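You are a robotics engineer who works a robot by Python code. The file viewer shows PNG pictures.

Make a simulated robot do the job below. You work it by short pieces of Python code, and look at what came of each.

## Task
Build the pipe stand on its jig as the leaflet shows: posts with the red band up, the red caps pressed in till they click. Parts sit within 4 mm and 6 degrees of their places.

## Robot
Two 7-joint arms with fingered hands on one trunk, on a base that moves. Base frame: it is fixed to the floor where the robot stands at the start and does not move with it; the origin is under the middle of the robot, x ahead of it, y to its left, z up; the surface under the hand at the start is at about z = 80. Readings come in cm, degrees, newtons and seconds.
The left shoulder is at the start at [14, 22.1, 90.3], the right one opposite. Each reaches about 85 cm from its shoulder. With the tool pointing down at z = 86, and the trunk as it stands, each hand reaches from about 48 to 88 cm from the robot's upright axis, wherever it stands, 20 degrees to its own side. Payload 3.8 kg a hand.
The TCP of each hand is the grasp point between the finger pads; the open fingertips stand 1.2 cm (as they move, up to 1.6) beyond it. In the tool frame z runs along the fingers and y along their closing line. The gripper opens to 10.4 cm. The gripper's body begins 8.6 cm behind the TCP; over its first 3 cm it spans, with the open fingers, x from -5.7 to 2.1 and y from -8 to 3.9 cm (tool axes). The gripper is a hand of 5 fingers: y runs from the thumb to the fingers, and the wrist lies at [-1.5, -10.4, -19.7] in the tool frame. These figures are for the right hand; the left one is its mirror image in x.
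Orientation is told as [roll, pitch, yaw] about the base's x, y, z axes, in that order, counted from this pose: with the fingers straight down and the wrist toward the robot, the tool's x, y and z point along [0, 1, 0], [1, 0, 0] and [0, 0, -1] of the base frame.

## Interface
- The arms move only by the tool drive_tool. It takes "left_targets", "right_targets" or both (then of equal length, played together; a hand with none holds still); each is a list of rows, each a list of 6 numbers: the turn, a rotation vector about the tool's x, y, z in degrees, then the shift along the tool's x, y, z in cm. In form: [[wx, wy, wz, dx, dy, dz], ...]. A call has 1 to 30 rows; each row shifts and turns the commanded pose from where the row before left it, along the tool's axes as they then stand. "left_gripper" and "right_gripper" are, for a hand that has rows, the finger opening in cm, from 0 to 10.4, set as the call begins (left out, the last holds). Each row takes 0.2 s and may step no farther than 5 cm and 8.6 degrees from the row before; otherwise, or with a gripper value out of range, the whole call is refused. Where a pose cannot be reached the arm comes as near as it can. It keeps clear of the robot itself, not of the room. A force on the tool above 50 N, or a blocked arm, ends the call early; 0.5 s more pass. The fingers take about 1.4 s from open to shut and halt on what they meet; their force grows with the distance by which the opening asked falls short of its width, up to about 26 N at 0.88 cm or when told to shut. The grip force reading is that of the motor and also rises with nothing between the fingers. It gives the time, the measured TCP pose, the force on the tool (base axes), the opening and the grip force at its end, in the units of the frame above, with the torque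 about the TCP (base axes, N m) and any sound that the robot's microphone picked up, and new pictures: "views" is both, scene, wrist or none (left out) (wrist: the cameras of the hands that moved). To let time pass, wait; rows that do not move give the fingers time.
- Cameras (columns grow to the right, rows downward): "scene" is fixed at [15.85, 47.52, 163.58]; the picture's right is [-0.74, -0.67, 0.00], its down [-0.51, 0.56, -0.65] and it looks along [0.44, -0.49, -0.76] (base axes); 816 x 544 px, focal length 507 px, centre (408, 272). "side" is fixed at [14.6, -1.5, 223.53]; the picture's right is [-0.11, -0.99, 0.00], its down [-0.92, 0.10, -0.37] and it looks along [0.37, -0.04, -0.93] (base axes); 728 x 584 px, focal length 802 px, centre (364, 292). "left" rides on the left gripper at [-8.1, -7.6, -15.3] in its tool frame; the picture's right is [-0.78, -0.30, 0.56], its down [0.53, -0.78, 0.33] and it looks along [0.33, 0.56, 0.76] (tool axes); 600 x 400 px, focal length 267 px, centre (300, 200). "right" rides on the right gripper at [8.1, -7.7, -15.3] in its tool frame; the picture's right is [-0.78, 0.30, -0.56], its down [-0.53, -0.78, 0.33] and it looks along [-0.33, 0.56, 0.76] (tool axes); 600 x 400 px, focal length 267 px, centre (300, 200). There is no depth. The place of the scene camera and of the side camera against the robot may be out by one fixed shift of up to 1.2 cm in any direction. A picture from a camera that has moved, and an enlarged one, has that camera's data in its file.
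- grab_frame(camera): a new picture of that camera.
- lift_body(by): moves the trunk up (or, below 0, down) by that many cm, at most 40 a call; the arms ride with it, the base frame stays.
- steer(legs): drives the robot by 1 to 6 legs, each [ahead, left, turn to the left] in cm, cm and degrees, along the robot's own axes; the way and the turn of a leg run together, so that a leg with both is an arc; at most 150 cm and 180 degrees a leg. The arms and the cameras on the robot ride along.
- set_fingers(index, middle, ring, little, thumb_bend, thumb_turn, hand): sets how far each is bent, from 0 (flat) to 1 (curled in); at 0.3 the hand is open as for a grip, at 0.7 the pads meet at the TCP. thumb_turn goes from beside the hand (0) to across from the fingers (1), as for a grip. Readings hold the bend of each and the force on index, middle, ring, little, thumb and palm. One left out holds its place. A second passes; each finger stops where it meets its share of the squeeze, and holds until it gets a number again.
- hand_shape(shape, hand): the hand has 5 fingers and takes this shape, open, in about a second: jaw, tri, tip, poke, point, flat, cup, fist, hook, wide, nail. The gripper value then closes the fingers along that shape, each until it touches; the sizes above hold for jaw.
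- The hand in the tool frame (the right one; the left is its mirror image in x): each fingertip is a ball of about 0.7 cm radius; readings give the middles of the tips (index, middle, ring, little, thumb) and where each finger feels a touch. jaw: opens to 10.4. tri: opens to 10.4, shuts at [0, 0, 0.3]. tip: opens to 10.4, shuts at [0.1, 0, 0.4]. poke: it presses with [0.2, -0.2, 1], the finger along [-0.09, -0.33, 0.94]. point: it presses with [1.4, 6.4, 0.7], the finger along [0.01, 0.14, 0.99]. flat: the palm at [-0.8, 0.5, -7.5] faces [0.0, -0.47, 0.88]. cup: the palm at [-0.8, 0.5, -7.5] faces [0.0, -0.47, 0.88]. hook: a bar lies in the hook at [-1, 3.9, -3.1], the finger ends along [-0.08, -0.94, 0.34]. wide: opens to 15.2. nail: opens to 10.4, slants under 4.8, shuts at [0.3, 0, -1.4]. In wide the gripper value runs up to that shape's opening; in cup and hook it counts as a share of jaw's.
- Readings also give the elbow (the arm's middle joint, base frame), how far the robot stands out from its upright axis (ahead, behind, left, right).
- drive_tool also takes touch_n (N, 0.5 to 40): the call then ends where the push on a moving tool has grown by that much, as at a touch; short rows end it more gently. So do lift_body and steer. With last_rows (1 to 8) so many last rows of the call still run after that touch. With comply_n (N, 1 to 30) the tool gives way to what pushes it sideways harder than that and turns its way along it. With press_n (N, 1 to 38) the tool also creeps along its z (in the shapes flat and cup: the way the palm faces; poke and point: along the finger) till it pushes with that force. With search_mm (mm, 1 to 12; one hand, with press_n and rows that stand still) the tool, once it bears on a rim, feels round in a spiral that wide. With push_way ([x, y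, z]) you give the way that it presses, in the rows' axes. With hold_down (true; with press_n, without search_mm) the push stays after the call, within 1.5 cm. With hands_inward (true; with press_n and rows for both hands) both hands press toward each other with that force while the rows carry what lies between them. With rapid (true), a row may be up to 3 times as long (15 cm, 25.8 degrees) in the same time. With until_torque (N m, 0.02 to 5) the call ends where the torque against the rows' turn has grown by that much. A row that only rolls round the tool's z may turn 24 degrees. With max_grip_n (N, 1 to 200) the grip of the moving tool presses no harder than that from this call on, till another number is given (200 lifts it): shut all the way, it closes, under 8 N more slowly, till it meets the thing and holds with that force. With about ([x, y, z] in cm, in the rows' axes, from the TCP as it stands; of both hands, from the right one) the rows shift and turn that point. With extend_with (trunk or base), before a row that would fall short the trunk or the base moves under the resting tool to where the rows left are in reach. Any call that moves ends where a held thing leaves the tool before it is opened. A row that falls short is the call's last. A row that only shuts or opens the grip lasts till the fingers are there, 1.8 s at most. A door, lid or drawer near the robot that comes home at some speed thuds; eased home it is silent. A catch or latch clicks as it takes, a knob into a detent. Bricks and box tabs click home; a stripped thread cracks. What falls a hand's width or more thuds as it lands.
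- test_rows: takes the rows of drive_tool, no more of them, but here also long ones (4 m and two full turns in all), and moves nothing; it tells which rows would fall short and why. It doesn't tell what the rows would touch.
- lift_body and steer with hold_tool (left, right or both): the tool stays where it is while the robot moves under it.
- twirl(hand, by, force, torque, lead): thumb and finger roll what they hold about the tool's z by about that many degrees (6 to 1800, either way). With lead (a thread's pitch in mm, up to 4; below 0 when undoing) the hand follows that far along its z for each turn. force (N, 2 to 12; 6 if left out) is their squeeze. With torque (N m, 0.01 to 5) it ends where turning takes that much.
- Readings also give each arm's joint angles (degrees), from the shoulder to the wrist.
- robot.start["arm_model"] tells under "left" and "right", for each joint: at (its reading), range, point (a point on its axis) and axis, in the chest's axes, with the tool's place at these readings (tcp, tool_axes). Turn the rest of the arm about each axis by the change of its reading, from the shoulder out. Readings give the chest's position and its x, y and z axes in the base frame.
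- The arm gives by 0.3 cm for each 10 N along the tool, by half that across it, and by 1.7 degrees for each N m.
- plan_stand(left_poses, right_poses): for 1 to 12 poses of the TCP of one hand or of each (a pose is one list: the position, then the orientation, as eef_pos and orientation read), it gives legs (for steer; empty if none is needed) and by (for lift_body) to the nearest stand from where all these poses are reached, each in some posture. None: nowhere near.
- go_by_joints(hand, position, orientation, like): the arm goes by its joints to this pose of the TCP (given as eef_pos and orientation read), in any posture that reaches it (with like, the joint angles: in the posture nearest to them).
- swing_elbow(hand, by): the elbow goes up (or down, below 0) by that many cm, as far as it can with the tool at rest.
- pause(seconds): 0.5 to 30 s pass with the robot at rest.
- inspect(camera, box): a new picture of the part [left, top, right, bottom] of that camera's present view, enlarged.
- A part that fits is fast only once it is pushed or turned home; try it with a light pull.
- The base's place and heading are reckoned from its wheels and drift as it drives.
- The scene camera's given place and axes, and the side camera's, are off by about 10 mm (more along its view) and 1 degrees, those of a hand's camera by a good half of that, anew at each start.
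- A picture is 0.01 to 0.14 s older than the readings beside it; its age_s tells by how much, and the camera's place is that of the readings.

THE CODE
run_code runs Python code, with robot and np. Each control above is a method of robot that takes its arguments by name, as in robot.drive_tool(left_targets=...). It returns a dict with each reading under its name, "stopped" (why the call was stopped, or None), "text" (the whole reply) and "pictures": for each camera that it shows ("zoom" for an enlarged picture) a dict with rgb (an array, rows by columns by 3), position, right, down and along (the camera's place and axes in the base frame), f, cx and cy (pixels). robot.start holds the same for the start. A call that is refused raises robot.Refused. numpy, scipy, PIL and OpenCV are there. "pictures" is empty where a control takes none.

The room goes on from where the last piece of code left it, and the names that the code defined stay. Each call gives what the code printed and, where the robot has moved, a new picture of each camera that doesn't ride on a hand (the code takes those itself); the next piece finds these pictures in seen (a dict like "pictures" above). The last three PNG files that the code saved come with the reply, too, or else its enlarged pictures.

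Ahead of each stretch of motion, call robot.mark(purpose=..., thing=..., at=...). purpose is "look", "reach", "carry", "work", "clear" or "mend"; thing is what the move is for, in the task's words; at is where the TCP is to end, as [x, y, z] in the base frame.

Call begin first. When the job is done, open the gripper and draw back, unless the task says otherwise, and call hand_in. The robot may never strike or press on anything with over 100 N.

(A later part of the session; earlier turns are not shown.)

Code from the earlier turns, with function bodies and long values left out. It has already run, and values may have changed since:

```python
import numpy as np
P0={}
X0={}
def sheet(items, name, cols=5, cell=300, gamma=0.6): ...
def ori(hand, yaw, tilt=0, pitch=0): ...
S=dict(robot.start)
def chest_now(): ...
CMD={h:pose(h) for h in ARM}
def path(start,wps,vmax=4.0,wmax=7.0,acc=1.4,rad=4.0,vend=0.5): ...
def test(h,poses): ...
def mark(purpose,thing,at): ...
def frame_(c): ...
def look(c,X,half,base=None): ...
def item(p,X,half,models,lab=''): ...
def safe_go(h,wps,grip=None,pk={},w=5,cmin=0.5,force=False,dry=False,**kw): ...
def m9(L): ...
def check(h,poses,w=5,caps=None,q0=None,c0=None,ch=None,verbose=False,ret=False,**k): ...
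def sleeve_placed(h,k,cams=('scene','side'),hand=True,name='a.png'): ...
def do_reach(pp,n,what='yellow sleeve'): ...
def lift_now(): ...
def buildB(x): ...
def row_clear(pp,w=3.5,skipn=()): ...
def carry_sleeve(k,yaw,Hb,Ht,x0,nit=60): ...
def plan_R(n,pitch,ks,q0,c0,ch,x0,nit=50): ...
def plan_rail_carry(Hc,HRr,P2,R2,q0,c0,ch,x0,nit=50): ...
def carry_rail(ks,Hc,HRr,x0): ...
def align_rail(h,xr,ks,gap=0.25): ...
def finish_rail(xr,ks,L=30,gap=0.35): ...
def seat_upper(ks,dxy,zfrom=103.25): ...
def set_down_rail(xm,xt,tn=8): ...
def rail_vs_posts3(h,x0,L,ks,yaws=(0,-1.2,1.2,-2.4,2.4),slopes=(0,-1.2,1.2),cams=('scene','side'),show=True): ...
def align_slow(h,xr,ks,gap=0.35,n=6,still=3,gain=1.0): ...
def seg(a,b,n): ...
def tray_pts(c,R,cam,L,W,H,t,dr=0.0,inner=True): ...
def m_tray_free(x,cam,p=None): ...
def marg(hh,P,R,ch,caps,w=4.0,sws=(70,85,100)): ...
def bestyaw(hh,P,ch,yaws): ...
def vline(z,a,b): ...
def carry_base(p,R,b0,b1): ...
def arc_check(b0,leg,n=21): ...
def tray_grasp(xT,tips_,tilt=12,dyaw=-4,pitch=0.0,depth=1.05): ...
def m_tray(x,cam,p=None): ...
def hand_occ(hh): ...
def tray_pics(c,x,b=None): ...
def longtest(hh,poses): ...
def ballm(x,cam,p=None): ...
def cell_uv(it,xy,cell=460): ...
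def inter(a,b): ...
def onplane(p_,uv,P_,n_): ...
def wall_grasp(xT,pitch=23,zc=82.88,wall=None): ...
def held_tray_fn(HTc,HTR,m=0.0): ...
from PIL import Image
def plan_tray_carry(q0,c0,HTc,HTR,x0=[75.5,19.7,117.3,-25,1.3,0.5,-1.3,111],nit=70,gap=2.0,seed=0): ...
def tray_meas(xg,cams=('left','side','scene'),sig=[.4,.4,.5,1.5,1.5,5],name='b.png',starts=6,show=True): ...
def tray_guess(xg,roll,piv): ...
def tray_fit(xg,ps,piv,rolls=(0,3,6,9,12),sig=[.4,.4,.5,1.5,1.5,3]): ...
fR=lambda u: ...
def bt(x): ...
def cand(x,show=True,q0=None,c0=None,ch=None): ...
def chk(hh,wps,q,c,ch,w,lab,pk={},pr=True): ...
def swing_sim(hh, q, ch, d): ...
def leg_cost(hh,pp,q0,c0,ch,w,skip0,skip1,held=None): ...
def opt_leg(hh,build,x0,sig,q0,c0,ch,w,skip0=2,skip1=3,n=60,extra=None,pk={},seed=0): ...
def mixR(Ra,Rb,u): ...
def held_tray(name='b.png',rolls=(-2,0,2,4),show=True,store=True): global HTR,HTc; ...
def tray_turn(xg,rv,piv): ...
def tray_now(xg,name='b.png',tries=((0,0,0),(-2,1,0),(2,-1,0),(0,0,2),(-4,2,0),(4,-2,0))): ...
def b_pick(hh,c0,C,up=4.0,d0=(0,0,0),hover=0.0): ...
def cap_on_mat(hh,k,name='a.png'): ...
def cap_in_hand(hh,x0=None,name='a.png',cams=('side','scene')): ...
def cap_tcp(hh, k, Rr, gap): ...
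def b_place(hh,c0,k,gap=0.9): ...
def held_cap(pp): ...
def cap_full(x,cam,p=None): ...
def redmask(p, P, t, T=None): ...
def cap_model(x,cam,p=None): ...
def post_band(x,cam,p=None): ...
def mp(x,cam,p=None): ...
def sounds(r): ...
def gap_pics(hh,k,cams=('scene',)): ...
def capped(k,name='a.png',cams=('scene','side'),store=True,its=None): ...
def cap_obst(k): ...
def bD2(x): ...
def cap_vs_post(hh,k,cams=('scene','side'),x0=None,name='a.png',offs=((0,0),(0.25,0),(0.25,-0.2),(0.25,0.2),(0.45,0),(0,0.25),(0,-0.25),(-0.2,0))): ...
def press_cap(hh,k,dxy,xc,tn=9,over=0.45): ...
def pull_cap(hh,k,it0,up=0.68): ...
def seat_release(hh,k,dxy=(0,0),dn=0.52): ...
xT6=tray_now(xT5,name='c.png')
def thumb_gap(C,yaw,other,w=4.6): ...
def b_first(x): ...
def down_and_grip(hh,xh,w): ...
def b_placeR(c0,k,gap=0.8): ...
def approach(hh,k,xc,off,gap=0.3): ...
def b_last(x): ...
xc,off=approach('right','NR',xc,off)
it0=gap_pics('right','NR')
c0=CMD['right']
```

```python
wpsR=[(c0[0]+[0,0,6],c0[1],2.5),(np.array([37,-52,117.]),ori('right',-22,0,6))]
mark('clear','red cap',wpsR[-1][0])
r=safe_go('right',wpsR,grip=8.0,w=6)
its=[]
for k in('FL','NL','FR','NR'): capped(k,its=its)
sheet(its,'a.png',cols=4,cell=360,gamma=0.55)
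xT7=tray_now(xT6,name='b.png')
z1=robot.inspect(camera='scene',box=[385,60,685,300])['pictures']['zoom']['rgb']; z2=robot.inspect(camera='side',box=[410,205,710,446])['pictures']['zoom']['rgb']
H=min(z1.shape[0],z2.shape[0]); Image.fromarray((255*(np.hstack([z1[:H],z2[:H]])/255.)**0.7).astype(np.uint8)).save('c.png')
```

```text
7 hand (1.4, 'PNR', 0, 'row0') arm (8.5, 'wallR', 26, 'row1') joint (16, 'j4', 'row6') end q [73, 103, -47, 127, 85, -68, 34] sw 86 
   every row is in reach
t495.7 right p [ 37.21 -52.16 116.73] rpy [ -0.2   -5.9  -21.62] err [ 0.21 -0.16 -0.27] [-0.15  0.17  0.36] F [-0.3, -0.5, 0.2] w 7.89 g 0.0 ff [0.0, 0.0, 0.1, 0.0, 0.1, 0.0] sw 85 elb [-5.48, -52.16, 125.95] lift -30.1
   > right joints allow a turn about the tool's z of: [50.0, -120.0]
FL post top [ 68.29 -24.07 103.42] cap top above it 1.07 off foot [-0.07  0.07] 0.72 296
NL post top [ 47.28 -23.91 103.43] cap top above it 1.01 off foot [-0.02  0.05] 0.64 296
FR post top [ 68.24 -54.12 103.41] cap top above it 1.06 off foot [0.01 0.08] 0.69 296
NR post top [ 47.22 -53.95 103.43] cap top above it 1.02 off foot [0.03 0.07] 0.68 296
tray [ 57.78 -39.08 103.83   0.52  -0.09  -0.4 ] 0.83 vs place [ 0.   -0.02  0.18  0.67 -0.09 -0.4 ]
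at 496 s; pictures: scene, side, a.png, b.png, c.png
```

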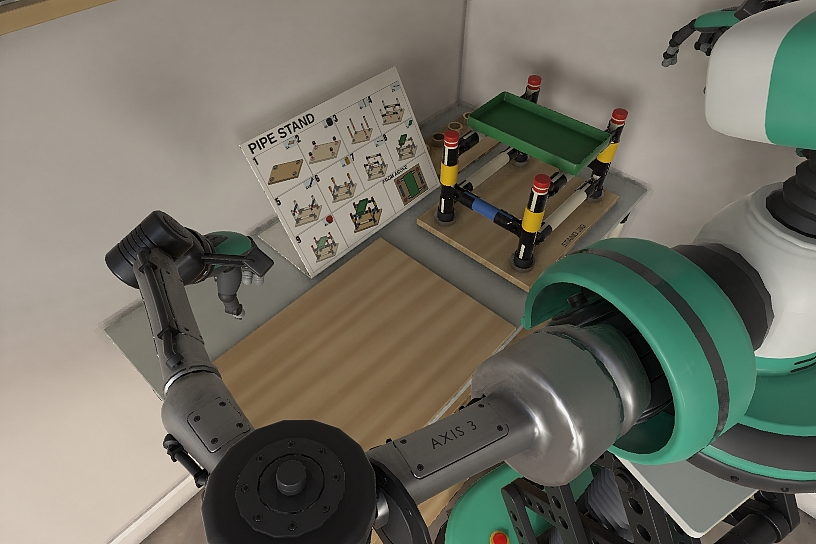

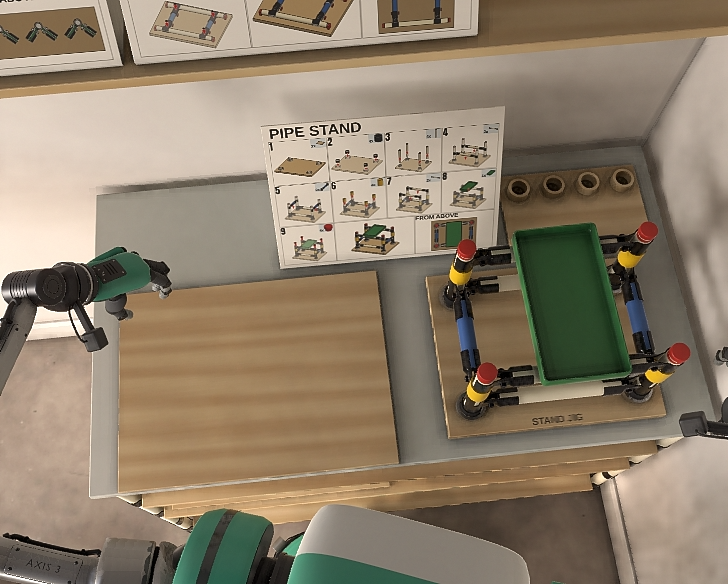

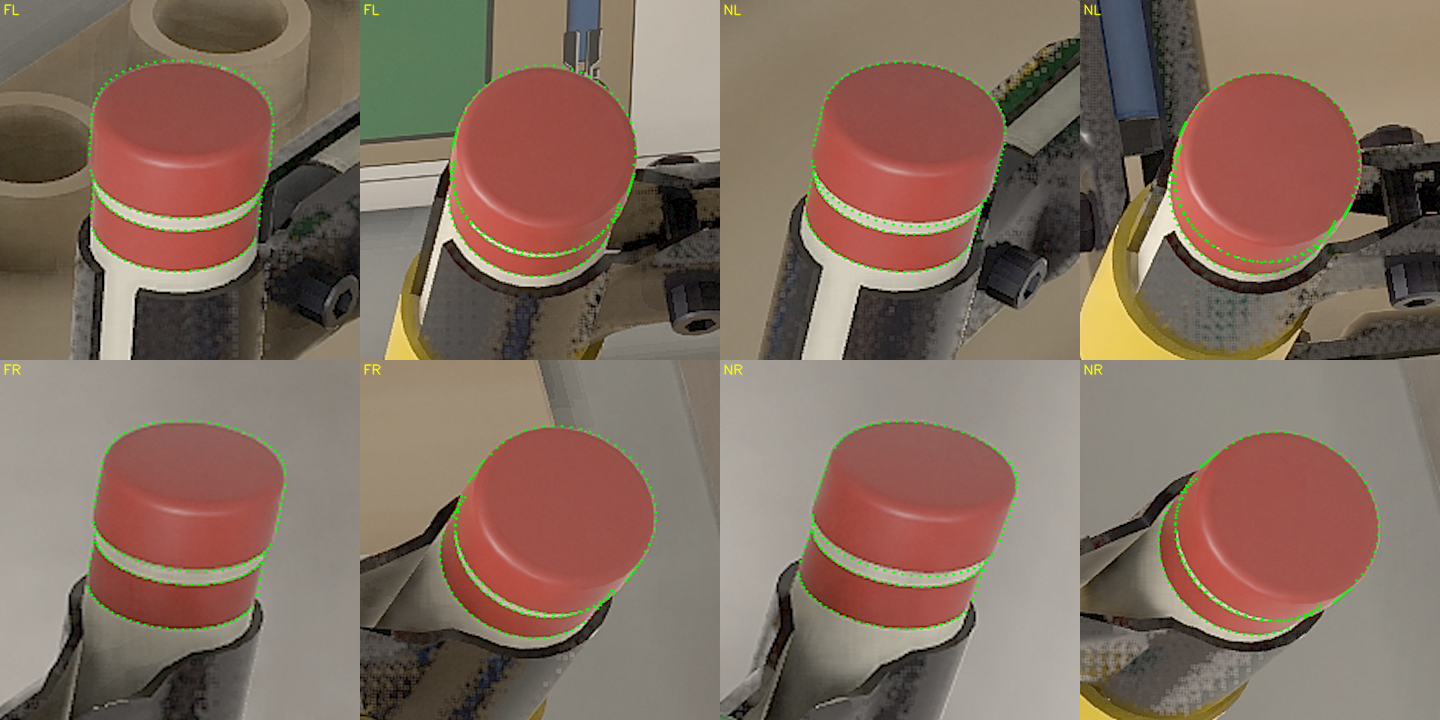

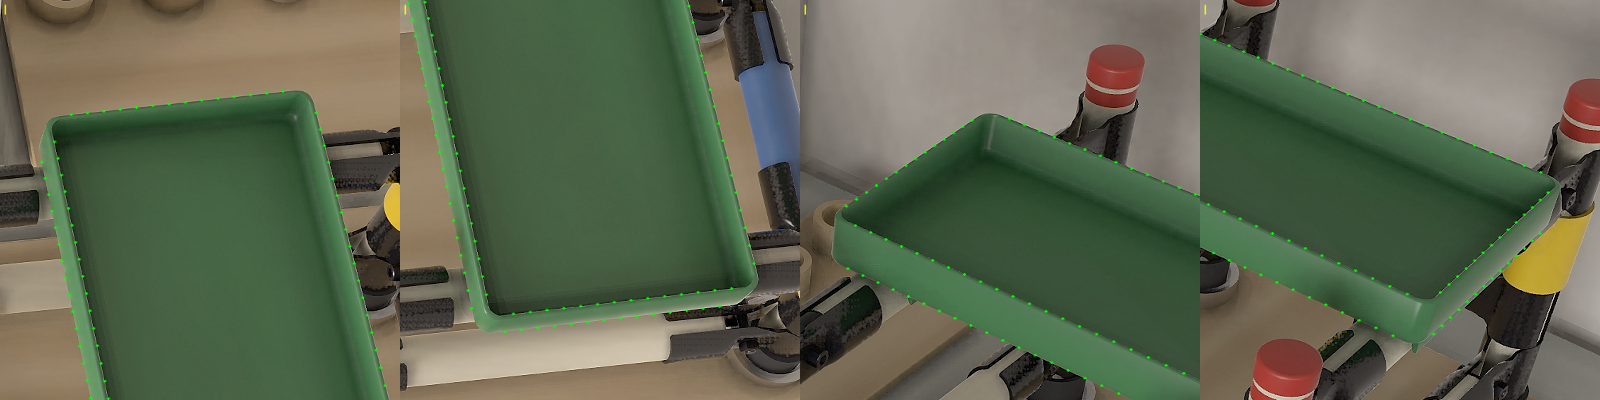

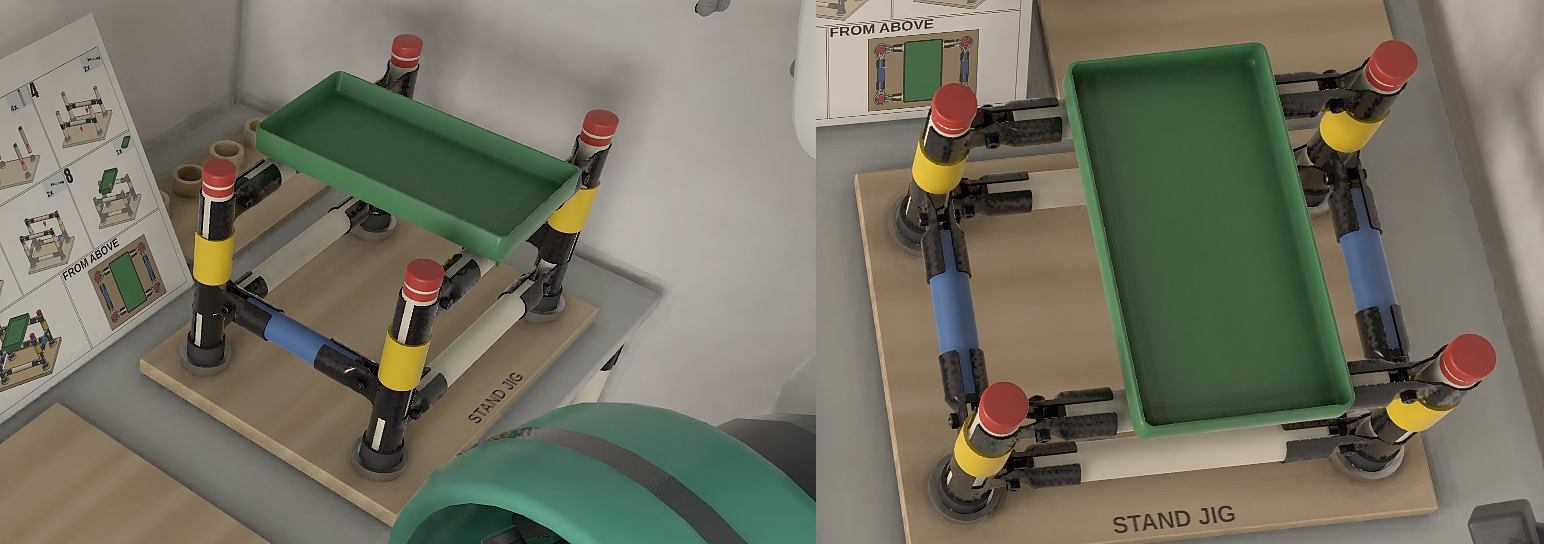

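```python
for k in('FL','NL','FR','NR'): sleeve_placed('right',k,hand=False,name='s.png')
its=[]
for k in('FL','NL','FR','NR'):
    for c in('scene','side'):
        X=X0['foot'+k]*[1,1,0]+[0,0,88]; z=look(c,X,9); its.append(item(z,X,9,[],k))
sheet(its,'a.png',cols=4,cell=380,gamma=0.5)
a=P0['side']['rgb']; b=frame_('side')['rgb']; Image.fromarray(np.hstack([a,b])).save('b.png')
z=robot.inspect(camera='side',box=[255,100,515,275])['pictures']['zoom']['rgb']; Image.fromarray(z).save('c.png')
```

```text
FL sleeve top [ 68.27 -24.1   97.89] off [-0.04 -0.01 -0.01] 0.93 176
NL sleeve top [ 47.29 -23.88  97.9 ] off [0.   0.04 0.  ] 0.97 176
FR sleeve top [ 68.27 -54.16  97.88] off [ 0.03 -0.01 -0.02] 0.43 176
NR sleeve top [ 47.24 -53.94  97.9 ] off [0.03 0.03 0.  ] 0.61 176
at 496 s; pictures: a.png, b.png, c.png
```

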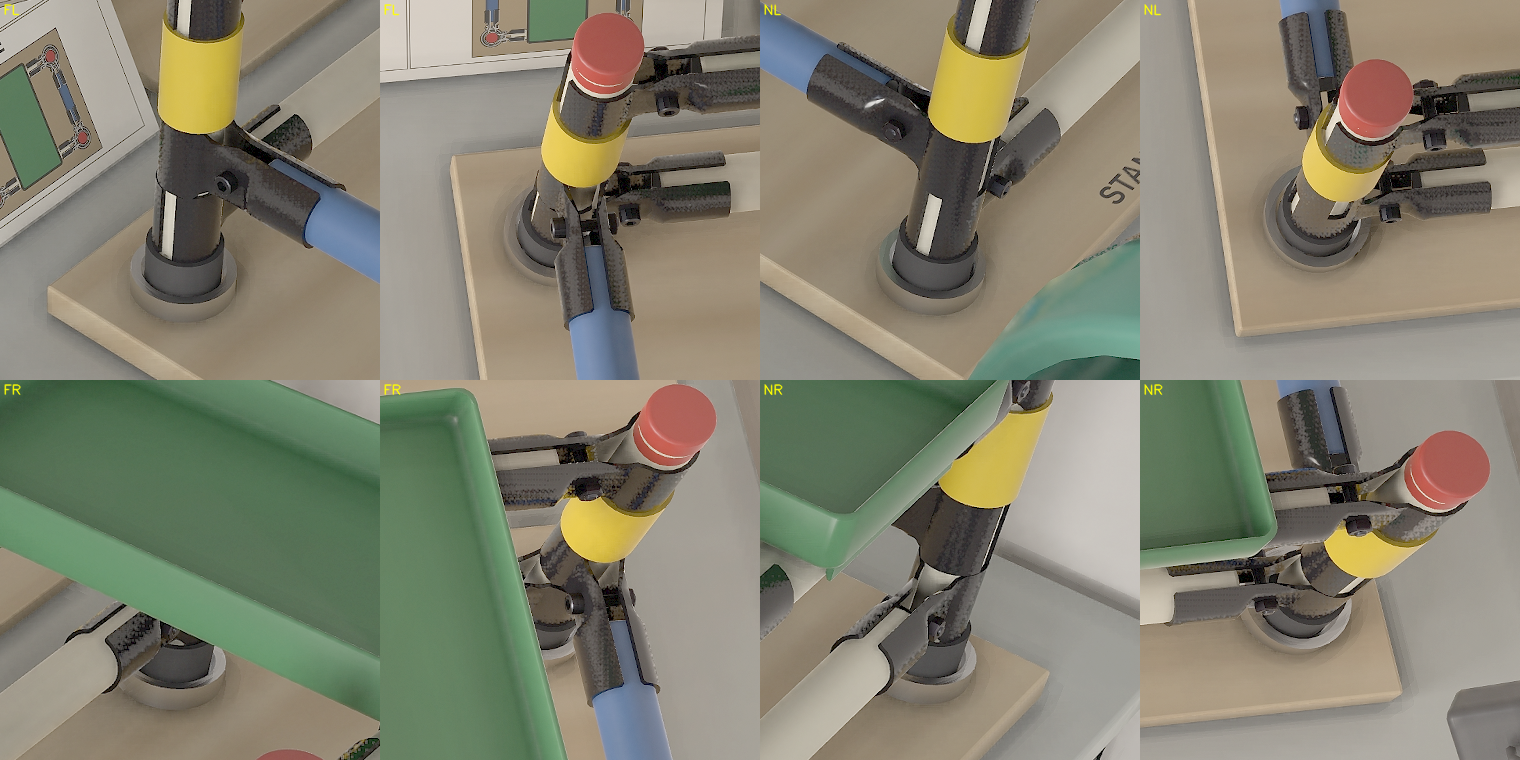

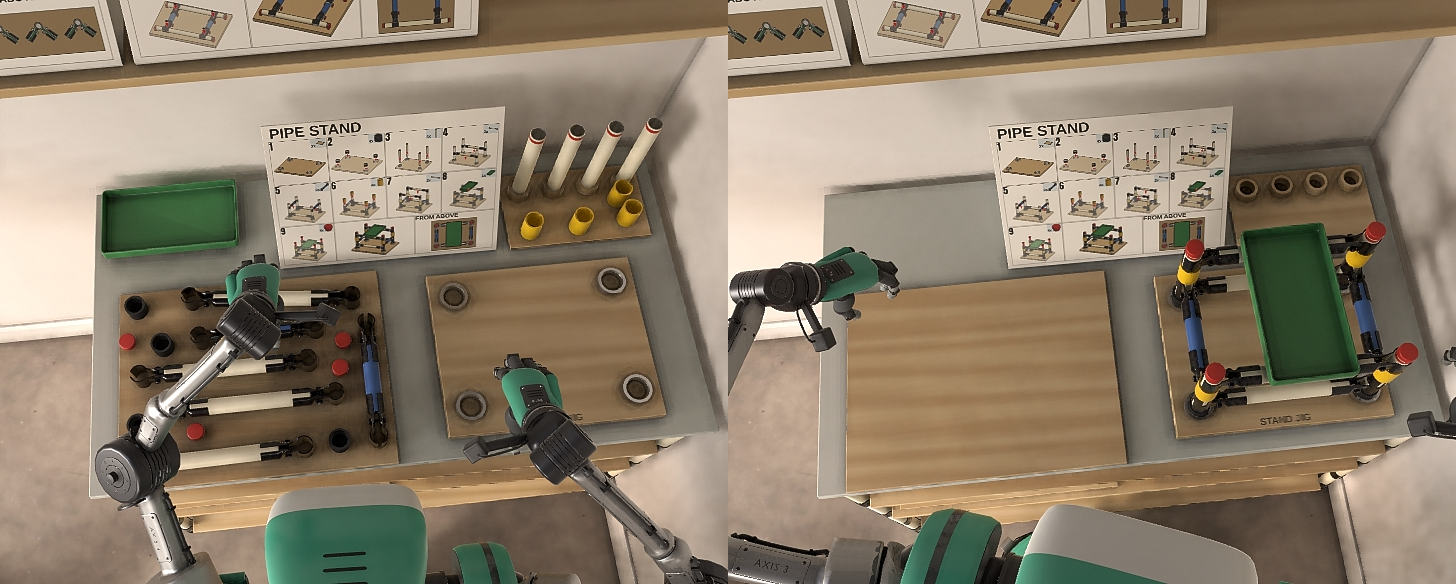

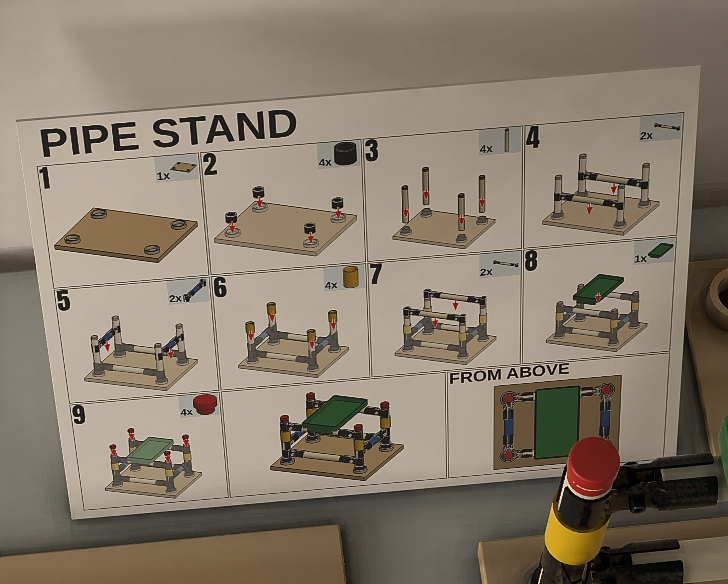

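Request:
hand_in()

```text
Handed in.
```

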